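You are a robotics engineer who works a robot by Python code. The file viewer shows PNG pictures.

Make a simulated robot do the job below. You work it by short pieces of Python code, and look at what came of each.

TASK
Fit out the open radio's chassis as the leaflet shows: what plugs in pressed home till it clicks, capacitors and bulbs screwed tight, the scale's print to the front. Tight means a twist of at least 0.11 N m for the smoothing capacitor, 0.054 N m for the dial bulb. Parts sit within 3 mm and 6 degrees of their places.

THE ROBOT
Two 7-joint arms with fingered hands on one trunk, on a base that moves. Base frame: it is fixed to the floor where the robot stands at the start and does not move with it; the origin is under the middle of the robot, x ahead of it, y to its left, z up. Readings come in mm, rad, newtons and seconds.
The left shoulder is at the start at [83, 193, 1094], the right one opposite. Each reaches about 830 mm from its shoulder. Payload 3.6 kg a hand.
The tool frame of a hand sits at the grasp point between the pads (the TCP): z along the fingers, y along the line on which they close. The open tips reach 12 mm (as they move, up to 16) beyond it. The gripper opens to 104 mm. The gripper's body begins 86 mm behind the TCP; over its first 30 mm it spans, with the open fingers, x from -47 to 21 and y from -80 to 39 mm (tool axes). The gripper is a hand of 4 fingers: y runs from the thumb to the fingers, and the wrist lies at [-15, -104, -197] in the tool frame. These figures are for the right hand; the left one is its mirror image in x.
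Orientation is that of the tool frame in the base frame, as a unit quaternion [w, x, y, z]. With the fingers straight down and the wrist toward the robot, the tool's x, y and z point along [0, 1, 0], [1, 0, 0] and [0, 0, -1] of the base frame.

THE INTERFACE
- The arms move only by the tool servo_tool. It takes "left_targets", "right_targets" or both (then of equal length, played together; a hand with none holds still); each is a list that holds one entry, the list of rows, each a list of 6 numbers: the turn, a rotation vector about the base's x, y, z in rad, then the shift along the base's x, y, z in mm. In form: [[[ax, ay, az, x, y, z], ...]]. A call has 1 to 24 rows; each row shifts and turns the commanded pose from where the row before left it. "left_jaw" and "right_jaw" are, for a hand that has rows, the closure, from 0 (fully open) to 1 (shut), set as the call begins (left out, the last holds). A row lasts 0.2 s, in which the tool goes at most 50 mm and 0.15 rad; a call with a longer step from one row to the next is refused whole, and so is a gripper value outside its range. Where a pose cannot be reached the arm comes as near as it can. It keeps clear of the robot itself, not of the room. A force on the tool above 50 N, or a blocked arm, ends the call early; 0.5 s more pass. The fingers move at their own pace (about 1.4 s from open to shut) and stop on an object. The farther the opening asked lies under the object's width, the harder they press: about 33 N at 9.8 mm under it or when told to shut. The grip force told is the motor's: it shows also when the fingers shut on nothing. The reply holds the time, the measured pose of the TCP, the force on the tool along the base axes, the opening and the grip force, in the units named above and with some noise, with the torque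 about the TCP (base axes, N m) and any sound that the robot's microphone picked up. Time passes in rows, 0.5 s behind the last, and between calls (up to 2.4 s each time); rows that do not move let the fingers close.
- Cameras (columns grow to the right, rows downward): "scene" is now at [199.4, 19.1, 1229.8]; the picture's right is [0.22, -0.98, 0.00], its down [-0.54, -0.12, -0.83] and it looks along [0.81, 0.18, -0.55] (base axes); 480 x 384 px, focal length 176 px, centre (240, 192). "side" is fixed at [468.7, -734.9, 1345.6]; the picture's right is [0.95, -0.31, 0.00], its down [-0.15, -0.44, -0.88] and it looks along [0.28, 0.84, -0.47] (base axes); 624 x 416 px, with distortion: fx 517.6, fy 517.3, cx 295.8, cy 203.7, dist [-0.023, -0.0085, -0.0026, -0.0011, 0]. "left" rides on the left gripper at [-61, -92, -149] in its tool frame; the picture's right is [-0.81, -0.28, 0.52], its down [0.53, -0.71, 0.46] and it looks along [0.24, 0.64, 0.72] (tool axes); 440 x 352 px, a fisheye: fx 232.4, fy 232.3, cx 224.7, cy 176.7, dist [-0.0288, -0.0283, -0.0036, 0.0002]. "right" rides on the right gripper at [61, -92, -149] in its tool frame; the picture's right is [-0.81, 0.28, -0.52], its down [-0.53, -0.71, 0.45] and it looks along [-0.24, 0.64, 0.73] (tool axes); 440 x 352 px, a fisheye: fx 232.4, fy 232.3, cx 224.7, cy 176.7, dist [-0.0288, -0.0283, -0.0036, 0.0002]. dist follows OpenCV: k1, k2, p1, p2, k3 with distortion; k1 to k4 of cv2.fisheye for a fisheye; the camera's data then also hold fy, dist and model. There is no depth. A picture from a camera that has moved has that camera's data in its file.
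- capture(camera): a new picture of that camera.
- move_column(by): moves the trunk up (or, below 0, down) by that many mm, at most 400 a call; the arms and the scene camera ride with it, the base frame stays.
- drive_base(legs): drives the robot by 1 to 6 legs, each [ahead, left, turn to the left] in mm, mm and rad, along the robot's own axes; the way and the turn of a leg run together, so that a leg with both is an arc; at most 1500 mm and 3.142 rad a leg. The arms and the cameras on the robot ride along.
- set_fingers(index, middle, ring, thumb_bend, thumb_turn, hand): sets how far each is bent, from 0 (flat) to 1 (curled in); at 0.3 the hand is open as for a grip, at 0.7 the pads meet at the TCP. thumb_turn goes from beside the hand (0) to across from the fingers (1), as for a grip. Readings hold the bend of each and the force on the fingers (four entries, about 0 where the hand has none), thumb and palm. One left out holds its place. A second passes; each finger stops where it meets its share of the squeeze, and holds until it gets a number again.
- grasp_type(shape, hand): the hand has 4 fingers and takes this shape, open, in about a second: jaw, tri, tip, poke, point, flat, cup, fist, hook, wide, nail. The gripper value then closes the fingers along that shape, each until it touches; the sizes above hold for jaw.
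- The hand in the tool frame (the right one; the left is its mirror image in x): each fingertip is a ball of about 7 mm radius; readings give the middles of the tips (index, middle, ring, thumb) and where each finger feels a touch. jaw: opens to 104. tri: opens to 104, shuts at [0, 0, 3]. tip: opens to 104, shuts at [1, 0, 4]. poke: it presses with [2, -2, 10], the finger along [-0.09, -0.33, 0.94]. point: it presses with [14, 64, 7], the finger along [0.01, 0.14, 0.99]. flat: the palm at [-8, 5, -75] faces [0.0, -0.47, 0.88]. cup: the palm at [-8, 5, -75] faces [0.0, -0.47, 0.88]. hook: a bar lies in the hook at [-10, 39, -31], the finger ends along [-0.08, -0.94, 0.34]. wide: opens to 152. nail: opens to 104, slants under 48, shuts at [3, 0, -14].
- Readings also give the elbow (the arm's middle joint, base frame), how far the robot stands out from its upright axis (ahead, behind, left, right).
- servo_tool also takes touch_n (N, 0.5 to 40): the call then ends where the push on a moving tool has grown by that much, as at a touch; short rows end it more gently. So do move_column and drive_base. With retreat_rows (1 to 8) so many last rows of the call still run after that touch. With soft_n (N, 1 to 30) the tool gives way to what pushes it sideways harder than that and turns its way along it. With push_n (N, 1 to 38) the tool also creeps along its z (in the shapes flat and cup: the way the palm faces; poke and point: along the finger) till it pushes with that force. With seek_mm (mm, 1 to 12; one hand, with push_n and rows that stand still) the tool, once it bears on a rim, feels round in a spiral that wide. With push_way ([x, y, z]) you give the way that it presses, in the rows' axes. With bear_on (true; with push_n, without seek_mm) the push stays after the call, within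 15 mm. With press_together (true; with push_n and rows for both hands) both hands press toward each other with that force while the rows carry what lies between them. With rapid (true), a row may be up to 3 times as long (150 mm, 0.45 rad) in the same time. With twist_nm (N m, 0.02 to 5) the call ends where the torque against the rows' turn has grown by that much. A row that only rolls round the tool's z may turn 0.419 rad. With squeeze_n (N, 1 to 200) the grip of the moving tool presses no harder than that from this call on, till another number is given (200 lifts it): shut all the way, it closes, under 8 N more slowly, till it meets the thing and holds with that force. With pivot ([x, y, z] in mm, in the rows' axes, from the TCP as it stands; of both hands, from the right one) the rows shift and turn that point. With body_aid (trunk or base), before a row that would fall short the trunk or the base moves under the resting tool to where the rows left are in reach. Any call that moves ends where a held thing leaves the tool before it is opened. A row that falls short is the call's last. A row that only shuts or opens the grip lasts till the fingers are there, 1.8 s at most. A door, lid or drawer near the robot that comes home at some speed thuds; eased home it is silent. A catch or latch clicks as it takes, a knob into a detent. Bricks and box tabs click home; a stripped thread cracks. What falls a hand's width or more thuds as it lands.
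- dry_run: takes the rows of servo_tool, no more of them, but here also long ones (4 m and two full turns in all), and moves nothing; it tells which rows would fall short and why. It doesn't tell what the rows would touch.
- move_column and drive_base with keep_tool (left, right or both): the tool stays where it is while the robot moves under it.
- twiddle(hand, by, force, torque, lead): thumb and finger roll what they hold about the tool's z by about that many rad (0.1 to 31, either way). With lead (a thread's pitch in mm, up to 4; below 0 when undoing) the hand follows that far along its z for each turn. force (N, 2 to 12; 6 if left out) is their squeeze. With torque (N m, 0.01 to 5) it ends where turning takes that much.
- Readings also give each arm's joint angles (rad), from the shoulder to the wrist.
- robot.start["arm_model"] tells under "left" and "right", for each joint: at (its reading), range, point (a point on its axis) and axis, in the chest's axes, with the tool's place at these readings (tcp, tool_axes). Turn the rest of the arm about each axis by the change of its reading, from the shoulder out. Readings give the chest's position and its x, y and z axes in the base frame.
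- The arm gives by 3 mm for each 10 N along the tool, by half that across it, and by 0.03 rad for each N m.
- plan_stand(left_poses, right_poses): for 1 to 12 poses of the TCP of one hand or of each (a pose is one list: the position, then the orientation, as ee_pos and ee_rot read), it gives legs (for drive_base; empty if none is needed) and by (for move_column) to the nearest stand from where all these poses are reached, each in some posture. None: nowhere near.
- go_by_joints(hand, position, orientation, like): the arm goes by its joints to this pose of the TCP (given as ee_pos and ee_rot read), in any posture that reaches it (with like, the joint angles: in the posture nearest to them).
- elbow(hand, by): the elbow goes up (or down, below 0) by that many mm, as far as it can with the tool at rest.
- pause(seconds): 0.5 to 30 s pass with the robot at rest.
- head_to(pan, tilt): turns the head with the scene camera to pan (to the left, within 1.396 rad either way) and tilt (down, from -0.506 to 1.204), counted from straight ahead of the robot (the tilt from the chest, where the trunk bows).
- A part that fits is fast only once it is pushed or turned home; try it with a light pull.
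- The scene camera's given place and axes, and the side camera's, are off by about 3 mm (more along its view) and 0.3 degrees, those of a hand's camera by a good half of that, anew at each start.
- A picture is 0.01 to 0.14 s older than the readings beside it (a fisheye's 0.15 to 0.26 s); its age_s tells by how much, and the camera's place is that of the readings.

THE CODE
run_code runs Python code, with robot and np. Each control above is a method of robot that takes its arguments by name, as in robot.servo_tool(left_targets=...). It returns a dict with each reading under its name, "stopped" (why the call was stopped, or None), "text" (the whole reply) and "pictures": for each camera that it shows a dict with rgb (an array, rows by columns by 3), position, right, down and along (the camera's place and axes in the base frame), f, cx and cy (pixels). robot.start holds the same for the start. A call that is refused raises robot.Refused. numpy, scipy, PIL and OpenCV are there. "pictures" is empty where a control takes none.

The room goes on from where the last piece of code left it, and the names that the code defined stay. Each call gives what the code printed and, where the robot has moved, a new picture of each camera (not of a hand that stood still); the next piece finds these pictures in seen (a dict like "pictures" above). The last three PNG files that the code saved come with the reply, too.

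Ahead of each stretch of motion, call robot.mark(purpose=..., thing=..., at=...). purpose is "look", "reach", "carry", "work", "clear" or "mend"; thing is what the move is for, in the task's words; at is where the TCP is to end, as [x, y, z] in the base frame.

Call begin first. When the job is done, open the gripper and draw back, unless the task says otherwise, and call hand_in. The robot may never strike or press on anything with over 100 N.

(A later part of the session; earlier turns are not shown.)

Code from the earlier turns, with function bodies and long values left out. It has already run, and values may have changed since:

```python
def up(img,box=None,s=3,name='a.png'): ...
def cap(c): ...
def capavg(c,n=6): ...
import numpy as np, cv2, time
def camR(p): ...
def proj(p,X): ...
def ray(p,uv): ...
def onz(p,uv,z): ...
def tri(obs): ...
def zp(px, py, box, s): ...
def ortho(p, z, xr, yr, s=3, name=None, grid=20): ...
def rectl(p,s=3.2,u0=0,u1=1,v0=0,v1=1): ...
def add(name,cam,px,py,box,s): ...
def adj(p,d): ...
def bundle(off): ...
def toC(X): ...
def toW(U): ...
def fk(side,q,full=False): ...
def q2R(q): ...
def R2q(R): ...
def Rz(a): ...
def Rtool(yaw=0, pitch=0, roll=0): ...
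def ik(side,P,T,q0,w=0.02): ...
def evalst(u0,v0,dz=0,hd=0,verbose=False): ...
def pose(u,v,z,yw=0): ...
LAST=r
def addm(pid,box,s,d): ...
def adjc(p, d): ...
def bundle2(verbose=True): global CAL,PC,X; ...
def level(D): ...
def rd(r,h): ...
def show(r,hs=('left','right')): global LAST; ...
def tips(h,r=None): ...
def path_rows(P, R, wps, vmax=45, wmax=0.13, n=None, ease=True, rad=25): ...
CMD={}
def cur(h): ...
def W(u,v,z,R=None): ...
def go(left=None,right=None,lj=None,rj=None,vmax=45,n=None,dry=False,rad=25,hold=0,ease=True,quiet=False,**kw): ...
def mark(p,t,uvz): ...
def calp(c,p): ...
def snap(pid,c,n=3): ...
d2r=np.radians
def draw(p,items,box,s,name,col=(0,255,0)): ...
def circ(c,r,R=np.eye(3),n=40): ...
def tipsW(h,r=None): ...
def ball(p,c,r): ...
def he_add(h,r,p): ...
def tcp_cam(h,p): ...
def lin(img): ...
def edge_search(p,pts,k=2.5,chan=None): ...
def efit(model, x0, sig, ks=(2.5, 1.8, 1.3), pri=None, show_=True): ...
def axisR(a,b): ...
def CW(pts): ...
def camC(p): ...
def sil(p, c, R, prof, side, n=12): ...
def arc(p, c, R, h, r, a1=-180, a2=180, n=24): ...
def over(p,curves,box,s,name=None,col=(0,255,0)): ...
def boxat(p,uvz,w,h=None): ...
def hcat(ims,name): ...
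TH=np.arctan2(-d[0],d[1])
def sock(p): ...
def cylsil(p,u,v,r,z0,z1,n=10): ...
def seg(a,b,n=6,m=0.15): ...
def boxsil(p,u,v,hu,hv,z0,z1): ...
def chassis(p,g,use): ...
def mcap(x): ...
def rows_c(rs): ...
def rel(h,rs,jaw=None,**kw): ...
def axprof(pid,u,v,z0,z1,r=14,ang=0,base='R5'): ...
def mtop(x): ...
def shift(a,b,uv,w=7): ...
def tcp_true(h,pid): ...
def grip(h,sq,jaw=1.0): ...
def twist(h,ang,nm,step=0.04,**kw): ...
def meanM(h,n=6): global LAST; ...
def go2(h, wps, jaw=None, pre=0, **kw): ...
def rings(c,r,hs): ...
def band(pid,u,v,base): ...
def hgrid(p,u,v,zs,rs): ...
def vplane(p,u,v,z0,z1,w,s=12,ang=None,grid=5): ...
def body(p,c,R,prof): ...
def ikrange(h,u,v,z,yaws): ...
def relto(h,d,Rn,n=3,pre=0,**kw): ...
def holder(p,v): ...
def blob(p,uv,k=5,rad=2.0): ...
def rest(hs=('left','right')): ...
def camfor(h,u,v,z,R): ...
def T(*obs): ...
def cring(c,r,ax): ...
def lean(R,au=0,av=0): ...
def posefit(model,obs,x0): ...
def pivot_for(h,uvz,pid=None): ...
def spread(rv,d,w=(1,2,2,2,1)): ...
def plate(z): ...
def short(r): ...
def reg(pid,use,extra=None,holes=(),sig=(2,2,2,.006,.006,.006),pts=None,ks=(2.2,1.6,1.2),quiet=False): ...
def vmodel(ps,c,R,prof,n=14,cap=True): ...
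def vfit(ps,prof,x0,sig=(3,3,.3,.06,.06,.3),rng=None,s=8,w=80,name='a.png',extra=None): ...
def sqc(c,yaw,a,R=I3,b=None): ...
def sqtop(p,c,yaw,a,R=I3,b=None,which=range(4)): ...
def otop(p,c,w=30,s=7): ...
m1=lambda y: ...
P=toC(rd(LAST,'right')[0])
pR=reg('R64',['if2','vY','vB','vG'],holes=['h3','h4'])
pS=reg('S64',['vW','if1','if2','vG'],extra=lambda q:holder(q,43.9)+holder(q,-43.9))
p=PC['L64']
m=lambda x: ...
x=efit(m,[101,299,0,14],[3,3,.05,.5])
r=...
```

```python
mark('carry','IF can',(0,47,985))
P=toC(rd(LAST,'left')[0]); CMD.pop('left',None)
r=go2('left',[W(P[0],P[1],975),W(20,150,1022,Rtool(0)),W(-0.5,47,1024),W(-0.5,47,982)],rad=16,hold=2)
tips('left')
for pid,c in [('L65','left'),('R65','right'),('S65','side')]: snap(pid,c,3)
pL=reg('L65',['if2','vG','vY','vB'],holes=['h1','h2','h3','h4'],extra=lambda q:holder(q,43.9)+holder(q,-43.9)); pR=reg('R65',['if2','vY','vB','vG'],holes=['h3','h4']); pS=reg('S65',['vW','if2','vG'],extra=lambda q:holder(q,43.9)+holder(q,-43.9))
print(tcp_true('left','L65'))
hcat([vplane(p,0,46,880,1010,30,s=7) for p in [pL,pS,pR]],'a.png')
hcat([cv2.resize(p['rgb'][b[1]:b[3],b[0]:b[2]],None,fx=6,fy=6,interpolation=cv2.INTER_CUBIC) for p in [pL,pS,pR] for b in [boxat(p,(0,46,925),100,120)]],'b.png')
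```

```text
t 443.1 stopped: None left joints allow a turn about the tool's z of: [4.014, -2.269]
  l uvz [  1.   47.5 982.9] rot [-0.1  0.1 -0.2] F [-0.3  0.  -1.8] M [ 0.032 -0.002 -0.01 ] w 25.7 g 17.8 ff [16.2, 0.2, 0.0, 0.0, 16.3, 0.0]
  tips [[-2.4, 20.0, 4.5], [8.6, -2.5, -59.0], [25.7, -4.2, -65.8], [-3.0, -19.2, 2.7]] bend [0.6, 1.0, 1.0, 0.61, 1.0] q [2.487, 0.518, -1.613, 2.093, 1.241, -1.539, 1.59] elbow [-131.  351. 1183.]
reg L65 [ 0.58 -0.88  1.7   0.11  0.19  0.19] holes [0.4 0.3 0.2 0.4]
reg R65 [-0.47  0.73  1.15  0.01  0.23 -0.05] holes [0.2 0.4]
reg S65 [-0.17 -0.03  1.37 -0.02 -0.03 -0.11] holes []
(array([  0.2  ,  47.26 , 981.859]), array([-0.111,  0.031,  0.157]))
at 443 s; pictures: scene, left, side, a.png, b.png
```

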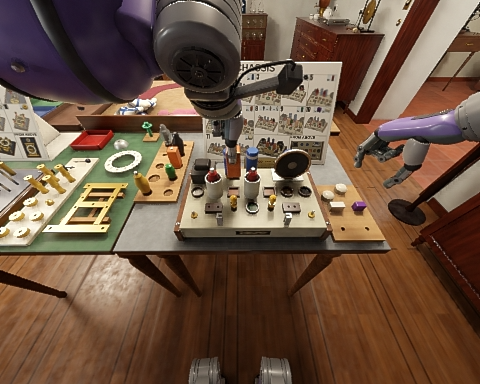

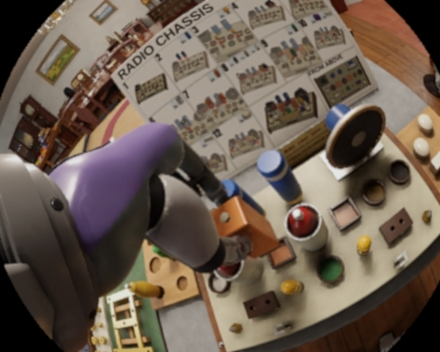

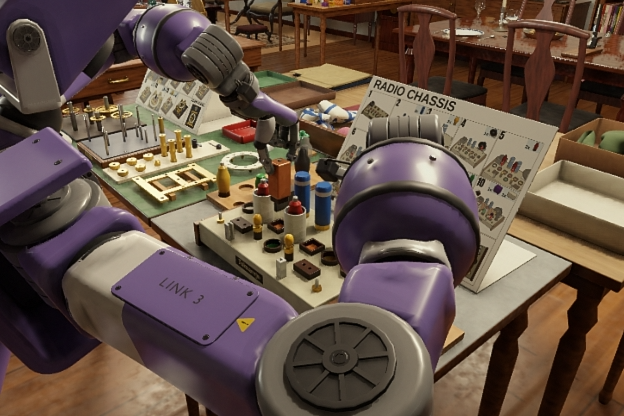

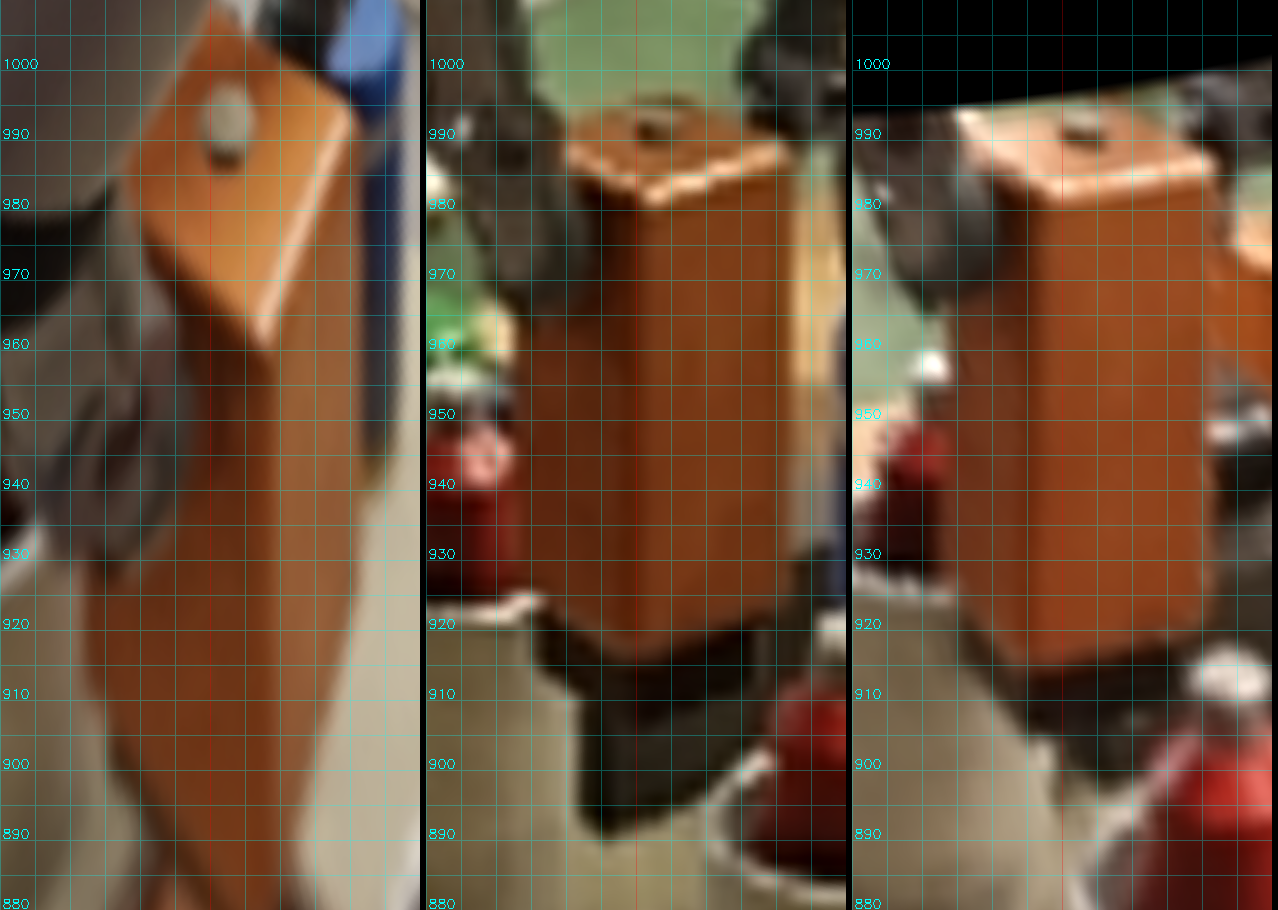

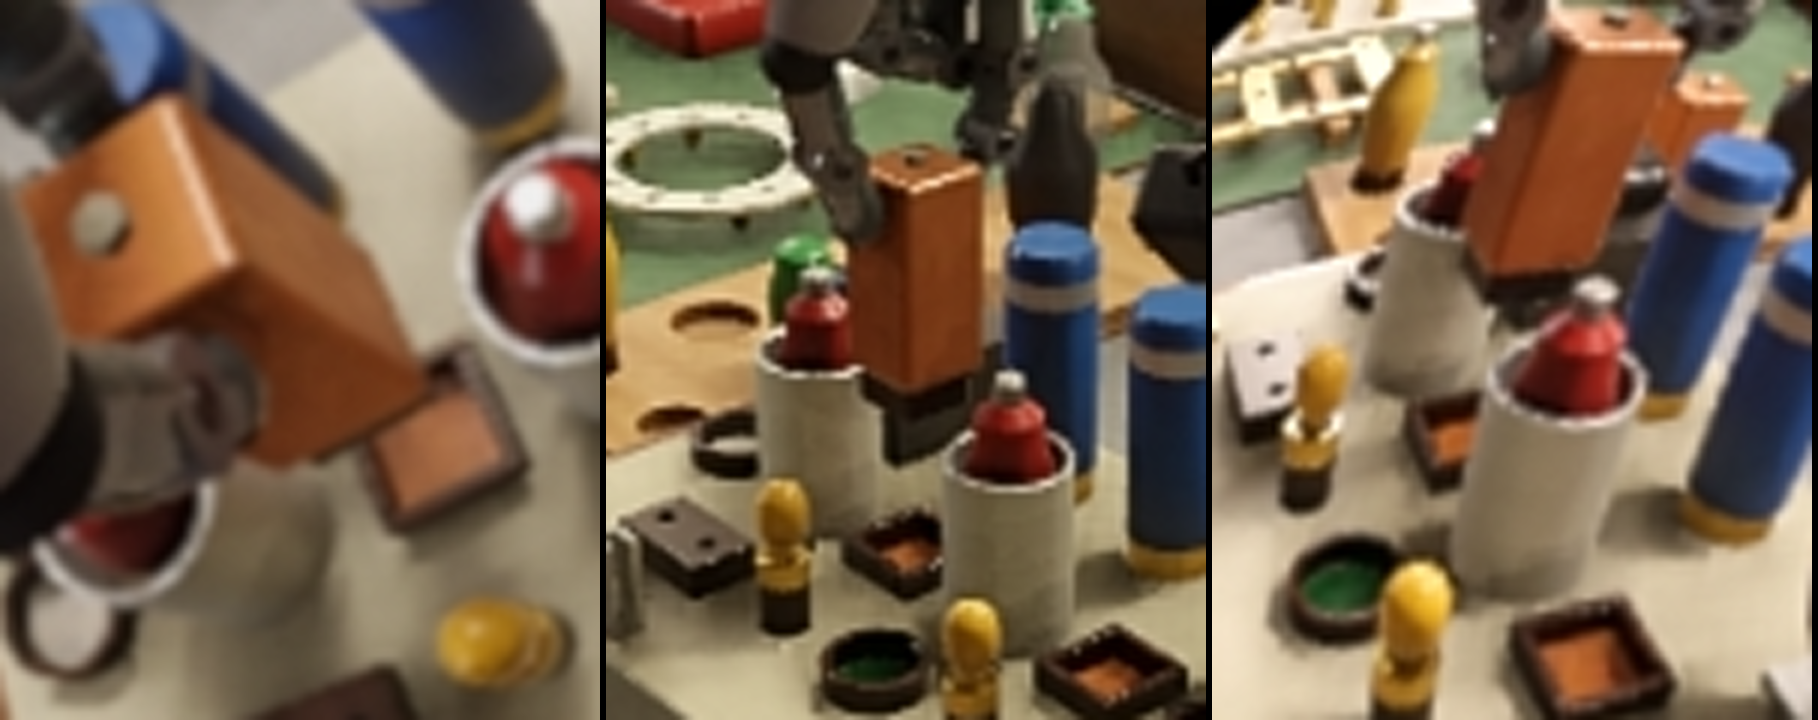

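```python
def boxedges(p,c,R,a,b,H,spec):
    # corners 0:(+u,+v) 1:(-u,+v) 2:(-u,-v) 3:(+u,-v); spec: ('v',i,t0,t1) ('t',i,t0,t1) edge i->i+1 top, ('b',...) bottom
    K=np.array([[a,b],[-a,b],[-a,-b],[a,-b]],float); out=[]
    for k,i,t0,t1 in spec:
        if k=='v': A=np.r_[K[i]-0.4*np.sign(K[i]),0]; B=np.r_[K[i]-0.4*np.sign(K[i]),H]
        else: z=H if k=='t' else 0; A=np.r_[K[i],z]; B=np.r_[K[(i+1)%4],z]
        t=np.linspace(t0,t1,8)[:,None]; out.append((p,CW(np.array(c,float)+(A+t*(B-A))@R.T)))
    return out
def iffit(specs,x0,name='a.png',w=110,s=5,sig=(3,3,2,.06,.06,.08,.4,2)):
    m=lambda x:sum([boxedges(p,x[:3],axisR(x[3],x[4])@Rz(x[5]),x[6],x[6],x[7],sp) for p,sp in specs],[])
    x=efit(m,x0,sig,ks=(3,2,1.3))
    print('bottom of body',x[:3].round(2),'lean',np.degrees(x[3:5]).round(1),'yaw',np.degrees(x[5]).round(1),'foot',(x[:3]+axisR(x[3],x[4])@[0,0,-9]).round(2))
    hcat([over(p,m(x),boxat(p,x[:3]+[0,0,30],w),s) for p,_ in specs],name); return x
spL=[('v',3,.05,.95),('v',2,.05,.9),('v',1,.03,.3),('t',2,.15,.85),('t',3,.1,.8),('t',1,.55,.9),('b',1,.1,.9),('b',2,.1,.9)]
spS=[('v',3,.1,.95),('v',1,.1,.55),('b',1,.2,.9),('b',2,.1,.9),('v',2,.1,.9)]
x=iffit([(pL,spL),(pS,spS),(pR,spS)],[1.5,45.3,925,0,0,0,14.2,64])
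```

```text
fit [ -0.84  42.32 926.13   0.08   0.05   0.05  14.45  60.43] sd [0.34 0.28 0.38 0.01 0.01 0.01 0.13 0.9 ] medres 0.2719801704562681
bottom of body [ -0.84  42.32 926.13] lean [4.4 3.1] yaw 2.6 foot [ -1.52  41.83 917.17]
at 443 s; pictures: a.png
```

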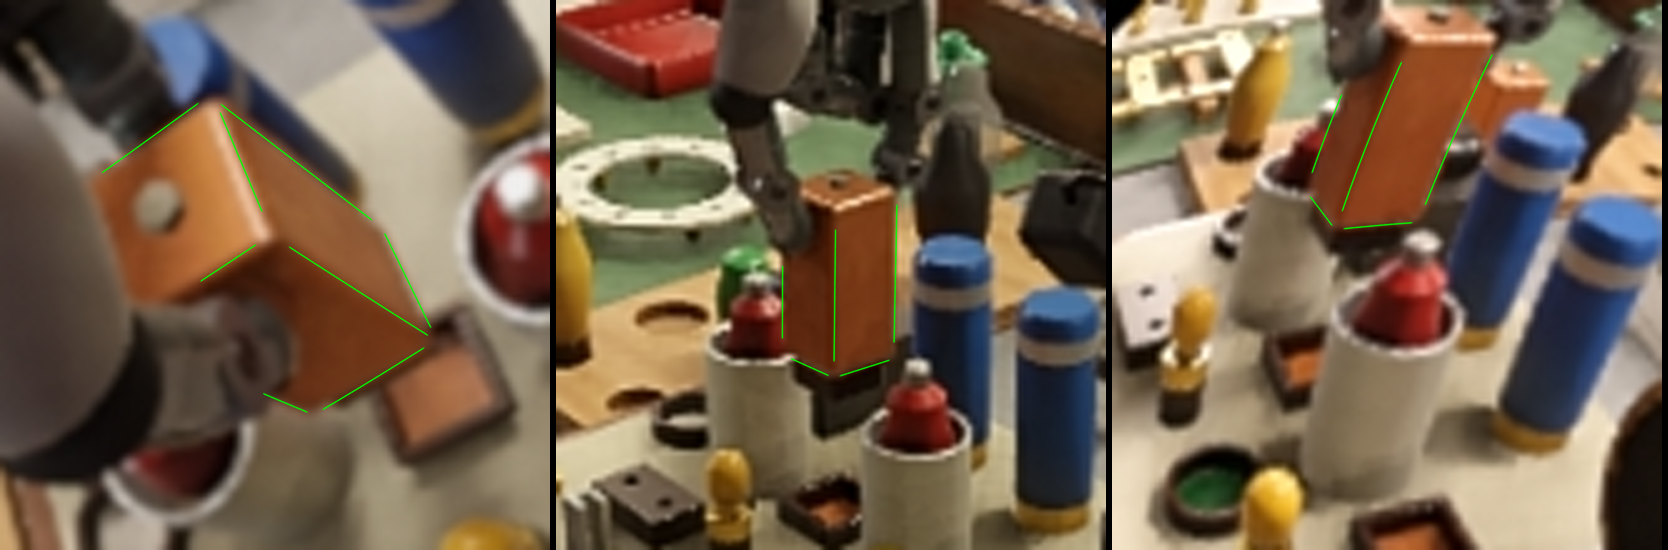

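```python
piv=[float(a) for a in Rz(TH)@np.array([-1.4,-5.1,-65.])]
rv=np.radians([2.6,-3.6,-2.0])
r=rel('left',[tuple(rv/2)+(0.6,1.9,-5),tuple(rv/2)+(0.6,1.9,-12),(0,0,-15),(0,0,-9),(0,0,-4),(0,0,0),(0,0,0)],pivot=piv)
tips('left')
for pid,c in [('L66','left'),('R66','right'),('S66','side'),('C66','scene')]: snap(pid,c,4)
pL=reg('L66',['if2','vG','vY','vB'],holes=['h1','h2','h3','h4'],extra=lambda q:holder(q,43.9)+holder(q,-43.9)); pR=reg('R66',['if2','vY','vB','vG'],holes=['h3','h4']); pS=reg('S66',['vW','if2','vG'],extra=lambda q:holder(q,43.9)+holder(q,-43.9))
print(tcp_true('left','L66'))
hcat([vplane(p,0,46,835,965,30,s=7) for p in [pL,pS,pR,PC['C66']]],'b.png')
spS=[('v',3,.65,.95),('v',1,.1,.55),('b',1,.2,.9),('v',2,.1,.9)]
spR=[('v',1,.1,.55),('b',1,.2,.6),('v',3,.8,.95)]
x=iffit([(pL,spL),(pS,spS),(pR,spR)],[0,46,881,0,0,0,14.4,61],sig=(3,3,1,.06,.06,.08,.2,1))
```

```text
t 444.7 stopped: None left joints allow a turn about the tool's z of: [4.189, -2.094]
  l uvz [ -3.1  47.7 938.5] rot [ 2.4 -3.5 -1.9] F [-0.6  0.1 -1. ] M [-0.019  0.007  0.01 ] w 25.8 g 18.5 ff [16.4, 0.1, 0.0, 0.0, 16.4, 0.0]
   meanF [ 0.37  0.15 -0.84]
  tips [[-2.4, 20.0, 4.5], [8.6, -2.5, -59.0], [25.7, -4.2, -65.8], [-3.0, -19.2, 2.7]] bend [0.6, 1.0, 1.0, 0.61, 1.0] q [2.428, 0.499, -1.712, 2.173, 1.066, -1.525, 1.669] elbow [-125.  346. 1162.]
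reg L66 [ 0.96 -0.66  1.72  0.04  0.1   0.13] holes [0.3 0.2 0.6 0.5]
reg R66 [-0.4   0.96  1.29  0.02  0.15 -0.  ] holes [0.1 0.4]
reg S66 [-0.07 -0.13  1.94 -0.01 -0.02 -0.09] holes []
(array([ -1.608,  48.047, 937.227]), array([ 2.387, -3.516, -1.553]))
fit [ -0.77  44.47 882.56   0.02   0.02   0.02  14.29  60.98] sd [0.5  0.41 0.78 0.01 0.01 0.01 0.13 0.73] medres 0.29784816108481166
bottom of body [ -0.77  44.47 882.56] lean [1.2 0.9] yaw 1.1 foot [ -0.96  44.34 873.56]
at 445 s; pictures: scene, left, side, b.png, a.png
```

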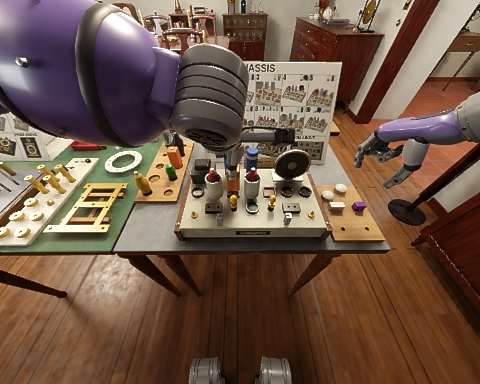

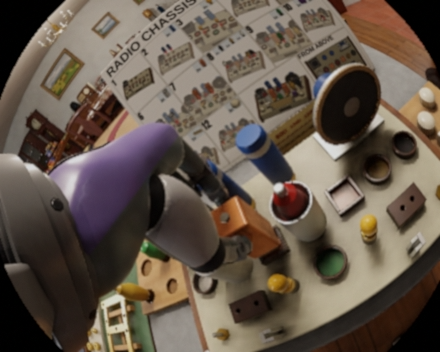

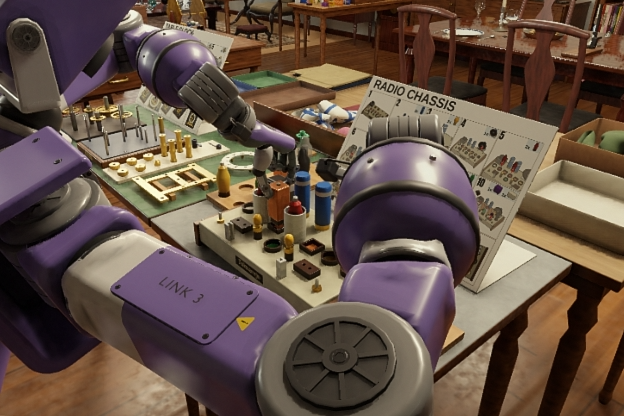

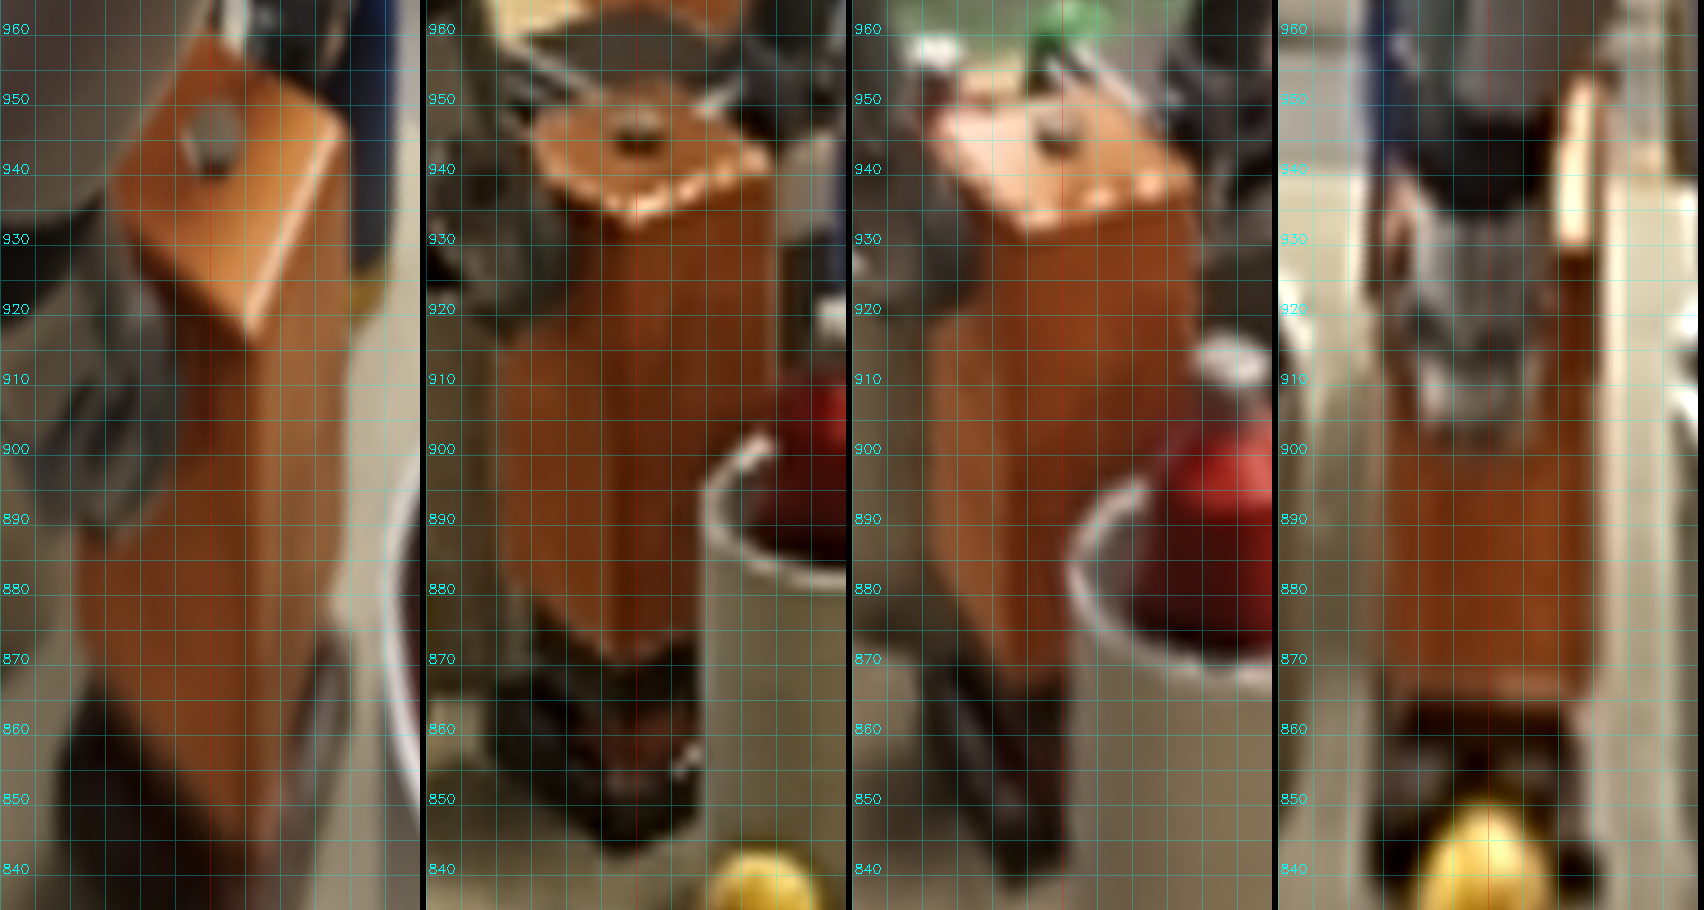

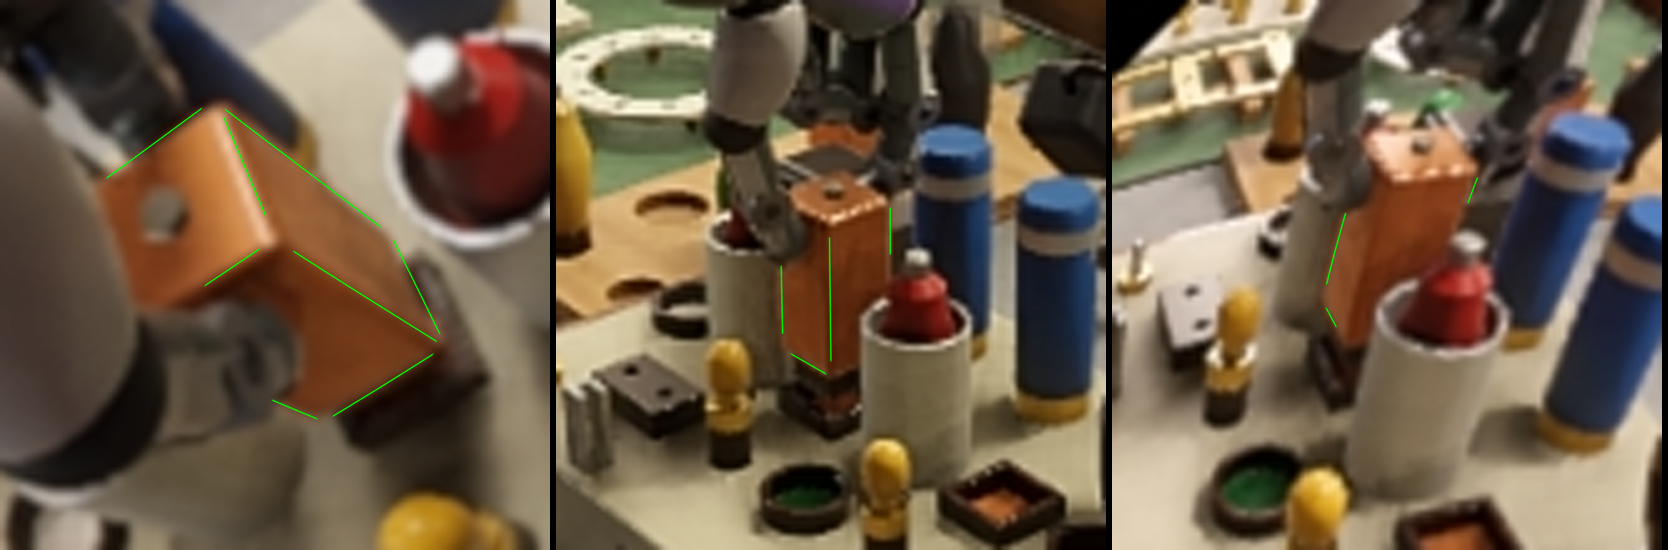

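```python
mark('work','IF can',(-3,49,921))
rv=np.radians([0.7,-0.8,-0.8])
piv=[float(a) for a in Rz(TH)@np.array([0.6,-3.5,-64.])]
r=rel('left',[tuple(rv)+(0.9,1.3,-4)],pivot=piv,squeeze_n=24)
r=rel('left',[(0,0,-2)]*9,touch_n=4); tips('left')
```

```text
t 445.2 stopped: None left joints allow a turn about the tool's z of: [4.189, -2.094]
  l uvz [ -3.2  49.4 933.5] rot [ 3.4 -4.5 -2.8] F [ 0.3 -0.2 -0.3] M [ 0.028 -0.011 -0.02 ] w 25.1 g 23.9 ff [21.4, 0.0, 0.0, 0.0, 21.4, 0.0]
t 446.4 stopped: stopped in row 3 (left hand): the force on the tool changed by as much as was asked; the commanded pose now lies on the row's line, as far along as the tool got left joints allow a turn about the tool's z of: [4.189, -2.094] | stopped in row 3 (left hand): the force on the tool changed by as much as was asked; the commanded pose now lies on the row's line, as far along as the tool got
  l uvz [ -2.5  48.3 932.9] rot [ 3.4 -4.4 -2.9] F [0.4 0.5 0.4] M [-0.024  0.02   0.   ] w 24.1 g 23.7 ff [22.0, 0.1, 0.0, 0.0, 21.9, 0.0]
  tips [[-1.2, 19.5, 4.1], [8.6, -2.5, -59.0], [25.7, -4.2, -65.8], [-2.6, -18.4, 3.5]] bend [0.6, 1.0, 1.0, 0.61, 1.0] q [2.419, 0.492, -1.726, 2.182, 1.033, -1.529, 1.667] elbow [-123.  344. 1159.]
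at 446 s; pictures: scene, left, side
```

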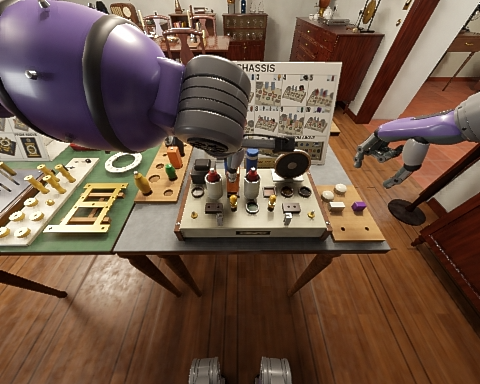

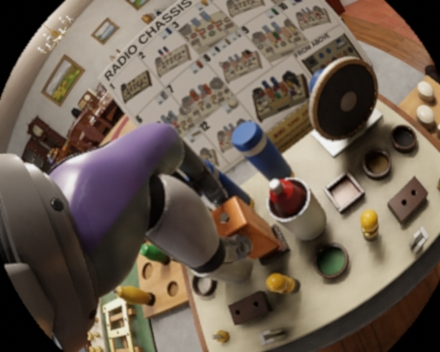

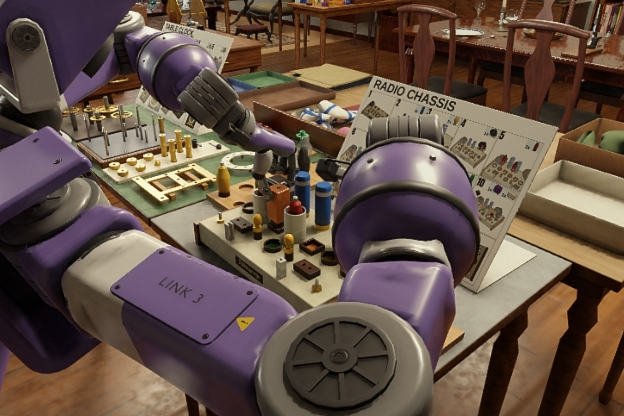

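```python
for pid,c in [('L67','left'),('R67','right'),('S67','side'),('C67','scene')]: snap(pid,c,6)
pL=reg('L67',['if2','vG','vY','vB'],holes=['h1','h2','h3','h4'],extra=lambda q:holder(q,43.9)+holder(q,-43.9)); pR=reg('R67',['if2','vY','vB','vG'],holes=['h3','h4']); pS=reg('S67',['vW','if2','vG'],extra=lambda q:holder(q,43.9)+holder(q,-43.9))
print(tcp_true('left','L67'))
def bright(im,g=0.6): return (255*(im/255.)**g).astype(np.uint8)
hcat([bright(vplane(p,0,46,825,900,28,s=8)) for p in [pL,pS,pR,PC['C67']]],'b.png')
x=iffit([(pL,spL),(pS,spS),(pR,spR)],[0,46,877,0,0,0,14.3,61],sig=(3,3,1,.06,.06,.08,.2,1))
hcat([bright(cv2.resize(p['rgb'][b[1]:b[3],b[0]:b[2]],None,fx=12,fy=12,interpolation=cv2.INTER_CUBIC)) for p in [pL,pS,pR] for b in [boxat(p,(0,46,866),48)]],'c.png')
```

```text
reg L67 [ 0.33 -1.53  1.63  0.02  0.07  0.18] holes [0.3 0.2 0.5 0.7]
reg R67 [-0.51  0.9   1.51  0.03  0.15 -0.03] holes [0.1 0.4]
reg S67 [-0.12 -0.09  1.47 -0.02 -0.02 -0.08] holes []
(array([ -1.171,  47.864, 932.023]), array([ 3.308, -4.456, -2.641]))
fit [  0.44  47.01 877.02   0.01  -0.02   0.03  14.2   60.58] sd [0.42 0.34 0.64 0.01 0.01 0.01 0.12 0.75] medres 0.24007719873471084
bottom of body [  0.44  47.01 877.02] lean [ 0.8 -1.1] yaw 1.5 foot [  0.3   47.19 868.02]
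at 446 s; pictures: b.png, a.png, c.png
```

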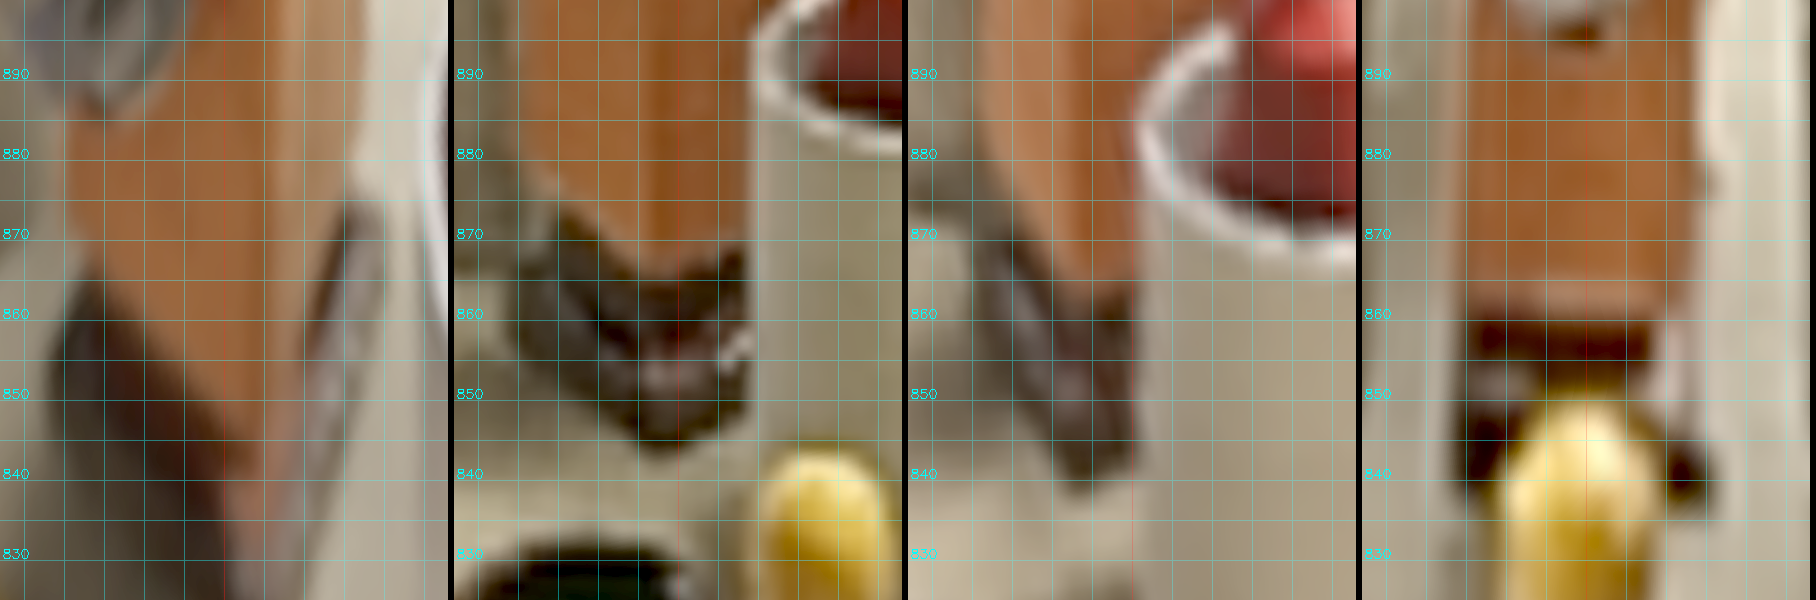

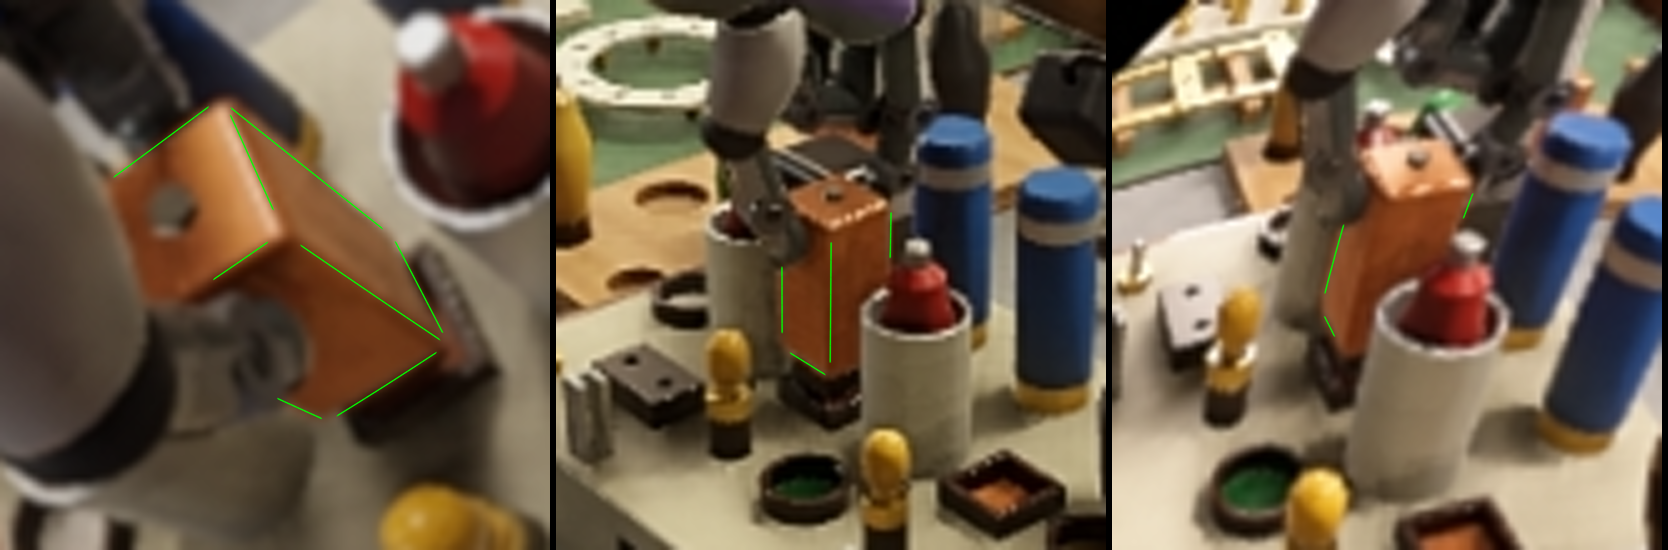

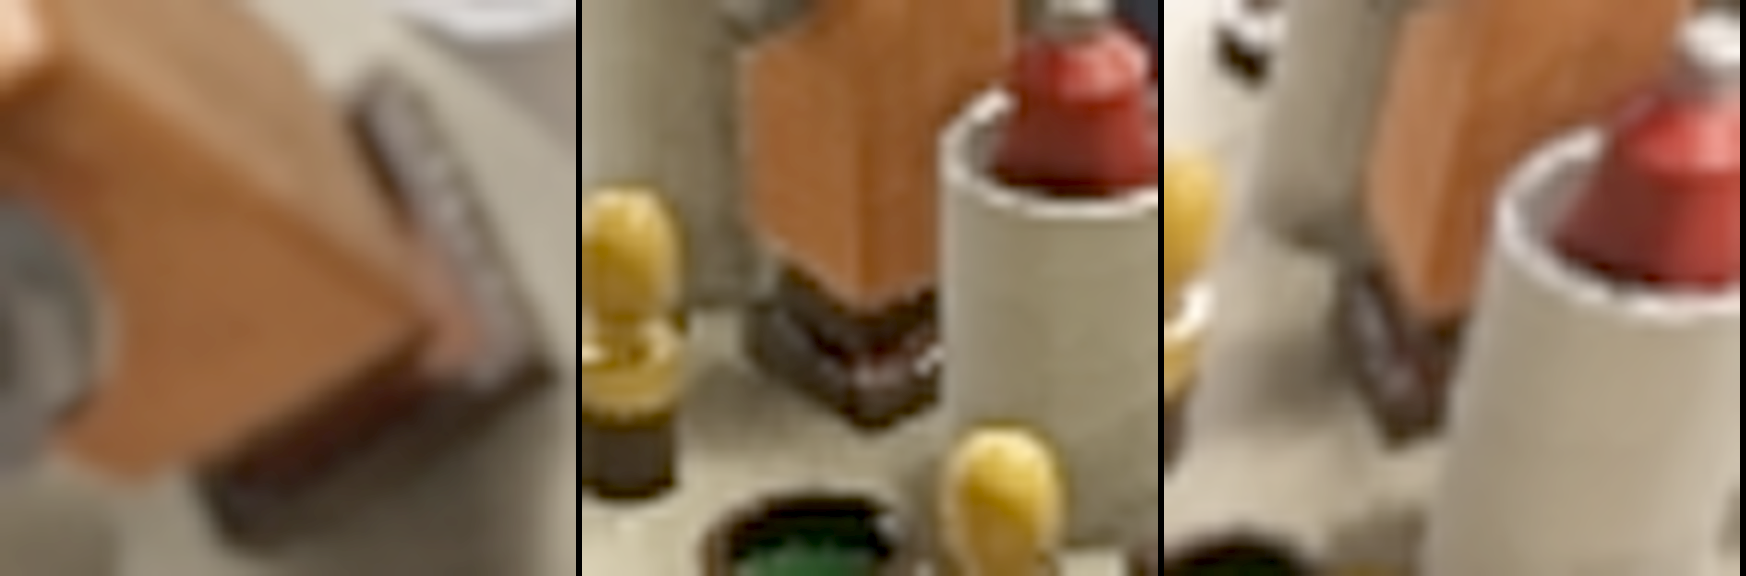

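```python
rv=np.radians([0,0,-1.0])
r=rel('left',[(0,0,1.0),tuple(rv)+(-0.5,-1.4,0)]+[(0,0,-1.5)]*10,touch_n=5); tips('left')
```

```text
t 449.3 stopped: stopped in row 12 (left hand): the force on the tool changed by as much as was asked; the commanded pose now lies on the row's line, as far along as the tool got left joints allow a turn about the tool's z of: [4.189, -2.094] | heard: snap | stopped in row 12 (left hand): the force on the tool changed by as much as was asked; the commanded pose now lies on the row's line, as far along as the tool got
  l uvz [ -2.2  47.1 922.9] rot [ 3.3 -4.3 -3.8] F [3.4 0.3 0.3] M [-0.039  0.091  0.08 ] w 23.5 g 24.1 ff [24.4, 0.0, 0.0, 0.1, 22.3, 0.0]
  tips [[0.5, 19.8, 3.9], [8.6, -2.5, -59.0], [25.7, -4.2, -65.8], [-1.2, -18.0, 3.0]] bend [0.6, 1.0, 1.0, 0.61, 1.0] q [2.396, 0.494, -1.735, 2.187, 1.004, -1.518, 1.663] elbow [-122.  347. 1155.]
at 449 s; pictures: scene, left, side
```

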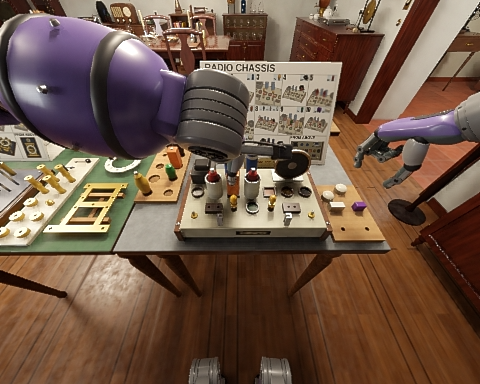

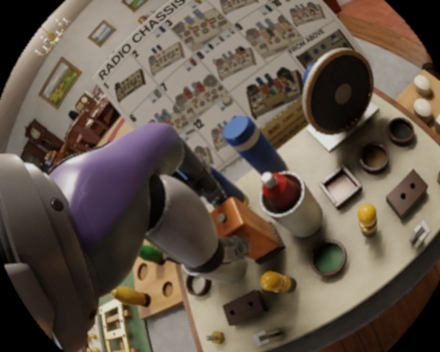

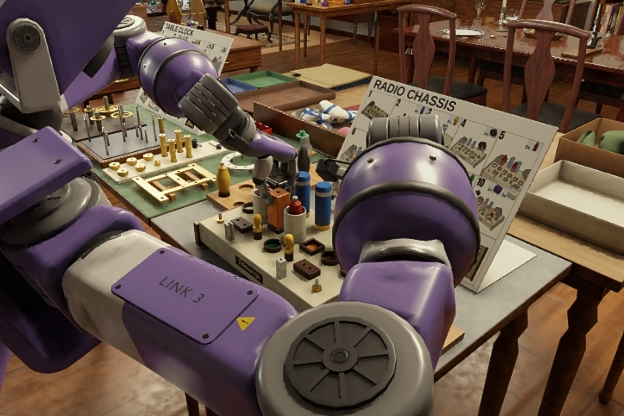

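```python
r=rel('left',[(0,0,1.2),(0,0,0),(0,0,0),(0,0,0)])
fz=r['left_mean force'][2]
if fz<-1.8:
    mark('reach','IF can',(162,240,912))
    P=toC(rd(LAST,'left')[0]); CMD.pop('left',None)
    r=go2('left',[W(P[0],P[1],980),W(120,190,968,Rtool(0)),W(161.5,240,912)],jaw=0.62,pre=2,rad=18,hold=2)
    for pid,c in [('R68','right'),('S68','side'),('L68','left')]: snap(pid,c,3)
    pR=reg('R68',['if2','vY','vB','vG'],holes=['h3','h4']); pS=reg('S68',['vW','if2','vG'],extra=lambda q:holder(q,43.9)+holder(q,-43.9))
    p=PC['L68']
    print(tcp_true('left','L68'),toC(rd(LAST,'left')[0]))
    m=lambda x:sqtop(p,(x[0],x[1],877.5),x[2],x[3])
    x=efit(m,[161,239.5,0,14],[3,3,.05,.5]); print(np.degrees(x[2]))
    hcat([vplane(q,0,46,835,950,30,s=6) for q in [pR,pS]]+[over(p,m(x),boxat(p,(161,239,870),70),8),otop(p,(161,239,877.5))],'a.png')
```

```text
t 450.2 stopped: None left joints allow a turn about the tool's z of: [4.189, -2.094]
  l uvz [ -2.4  47.2 923.1] rot [ 3.4 -4.2 -3.7] F [ 3.   0.2 -1.8] M [0.013 0.059 0.05 ] w 23.5 g 24.2 ff [25.0, 0.1, 0.0, 0.1, 21.9, 0.0]
   meanF [ 2.83  0.04 -1.56]
at 450 s; pictures: scene, side
```

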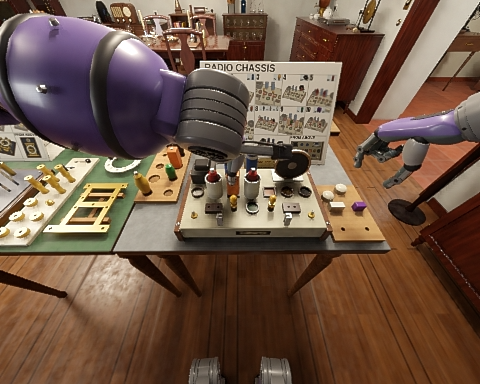

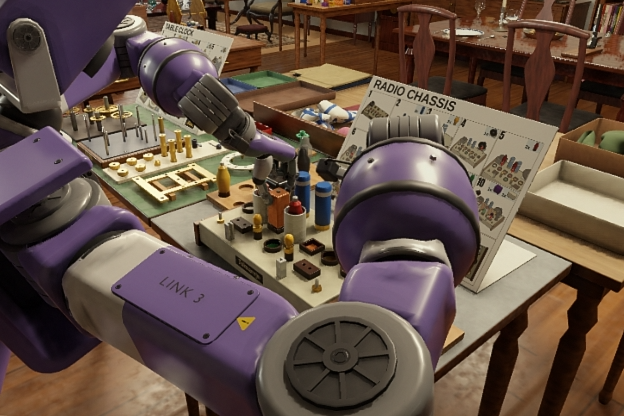

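```python
r=rel('left',[(0,0,0.9),(0,0,0),(0,0,0),(0,0,0)])
fz=r['left_mean force'][2]
if fz<-2.2:
    mark('reach','IF can',(162,240,912))
    P=toC(rd(LAST,'left')[0]); CMD.pop('left',None)
    r=go2('left',[W(P[0],P[1],980),W(120,190,968,Rtool(0)),W(161.5,240,912)],jaw=0.62,pre=2,rad=18,hold=2)
    for pid,c in [('R68','right'),('S68','side'),('L68','left')]: snap(pid,c,3)
    pR=reg('R68',['if2','vY','vB','vG'],holes=['h3','h4']); pS=reg('S68',['vW','if2','vG'],extra=lambda q:holder(q,43.9)+holder(q,-43.9))
    p=PC['L68']
    print(tcp_true('left','L68'),toC(rd(LAST,'left')[0]))
    m=lambda x:sqtop(p,(x[0],x[1],877.5),x[2],x[3])
    x=efit(m,[161,239.5,0,14],[3,3,.05,.5]); print(np.degrees(x[2]))
    hcat([vplane(q,0,46,835,950,30,s=6) for q in [pR,pS]]+[over(p,m(x),boxat(p,(161,239,870),70),8),otop(p,(161,239,877.5))],'a.png')
```

```text
t 451.1 stopped: None left joints allow a turn about the tool's z of: [4.189, -2.094]
  l uvz [ -2.3  47.2 923.2] rot [ 3.4 -4.2 -3.7] F [ 3.1 -0.8 -3.3] M [-0.052  0.085  0.1  ] w 23.4 g 24.3 ff [24.5, 0.1, 0.0, 0.0, 21.2, 0.0]
   meanF [ 2.98 -0.73 -3.45]
t 455.2 stopped: None left joints allow a turn about the tool's z of: [1.571, -1.92]
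  l uvz [159.2 240.6 914.4] rot [-0.1 -0.2 -0. ] F [ 0.8 -0.5  0.3] M [-0.017 -0.015  0.01 ] w 40.3 g 0.0 ff [0.0, 0.0, 0.1, 0.0, 0.0, 0.0]
reg R68 [-0.33  0.74  1.67  0.03  0.18 -0.04] holes [0.3 0.4]
reg S68 [-0.22 -0.19  3.3  -0.   -0.03 -0.14] holes []
(array([160.79 , 239.723, 914.313]), array([-0.227, -0.242, -0.039])) [159.172 240.584 914.4  ]
fit [161.95 240.02   0.01  13.96] sd [0.25 0.21 0.02 0.15] medres 0.18610340663739466
0.5145485281242853
at 455 s; pictures: scene, left, side, a.png
```

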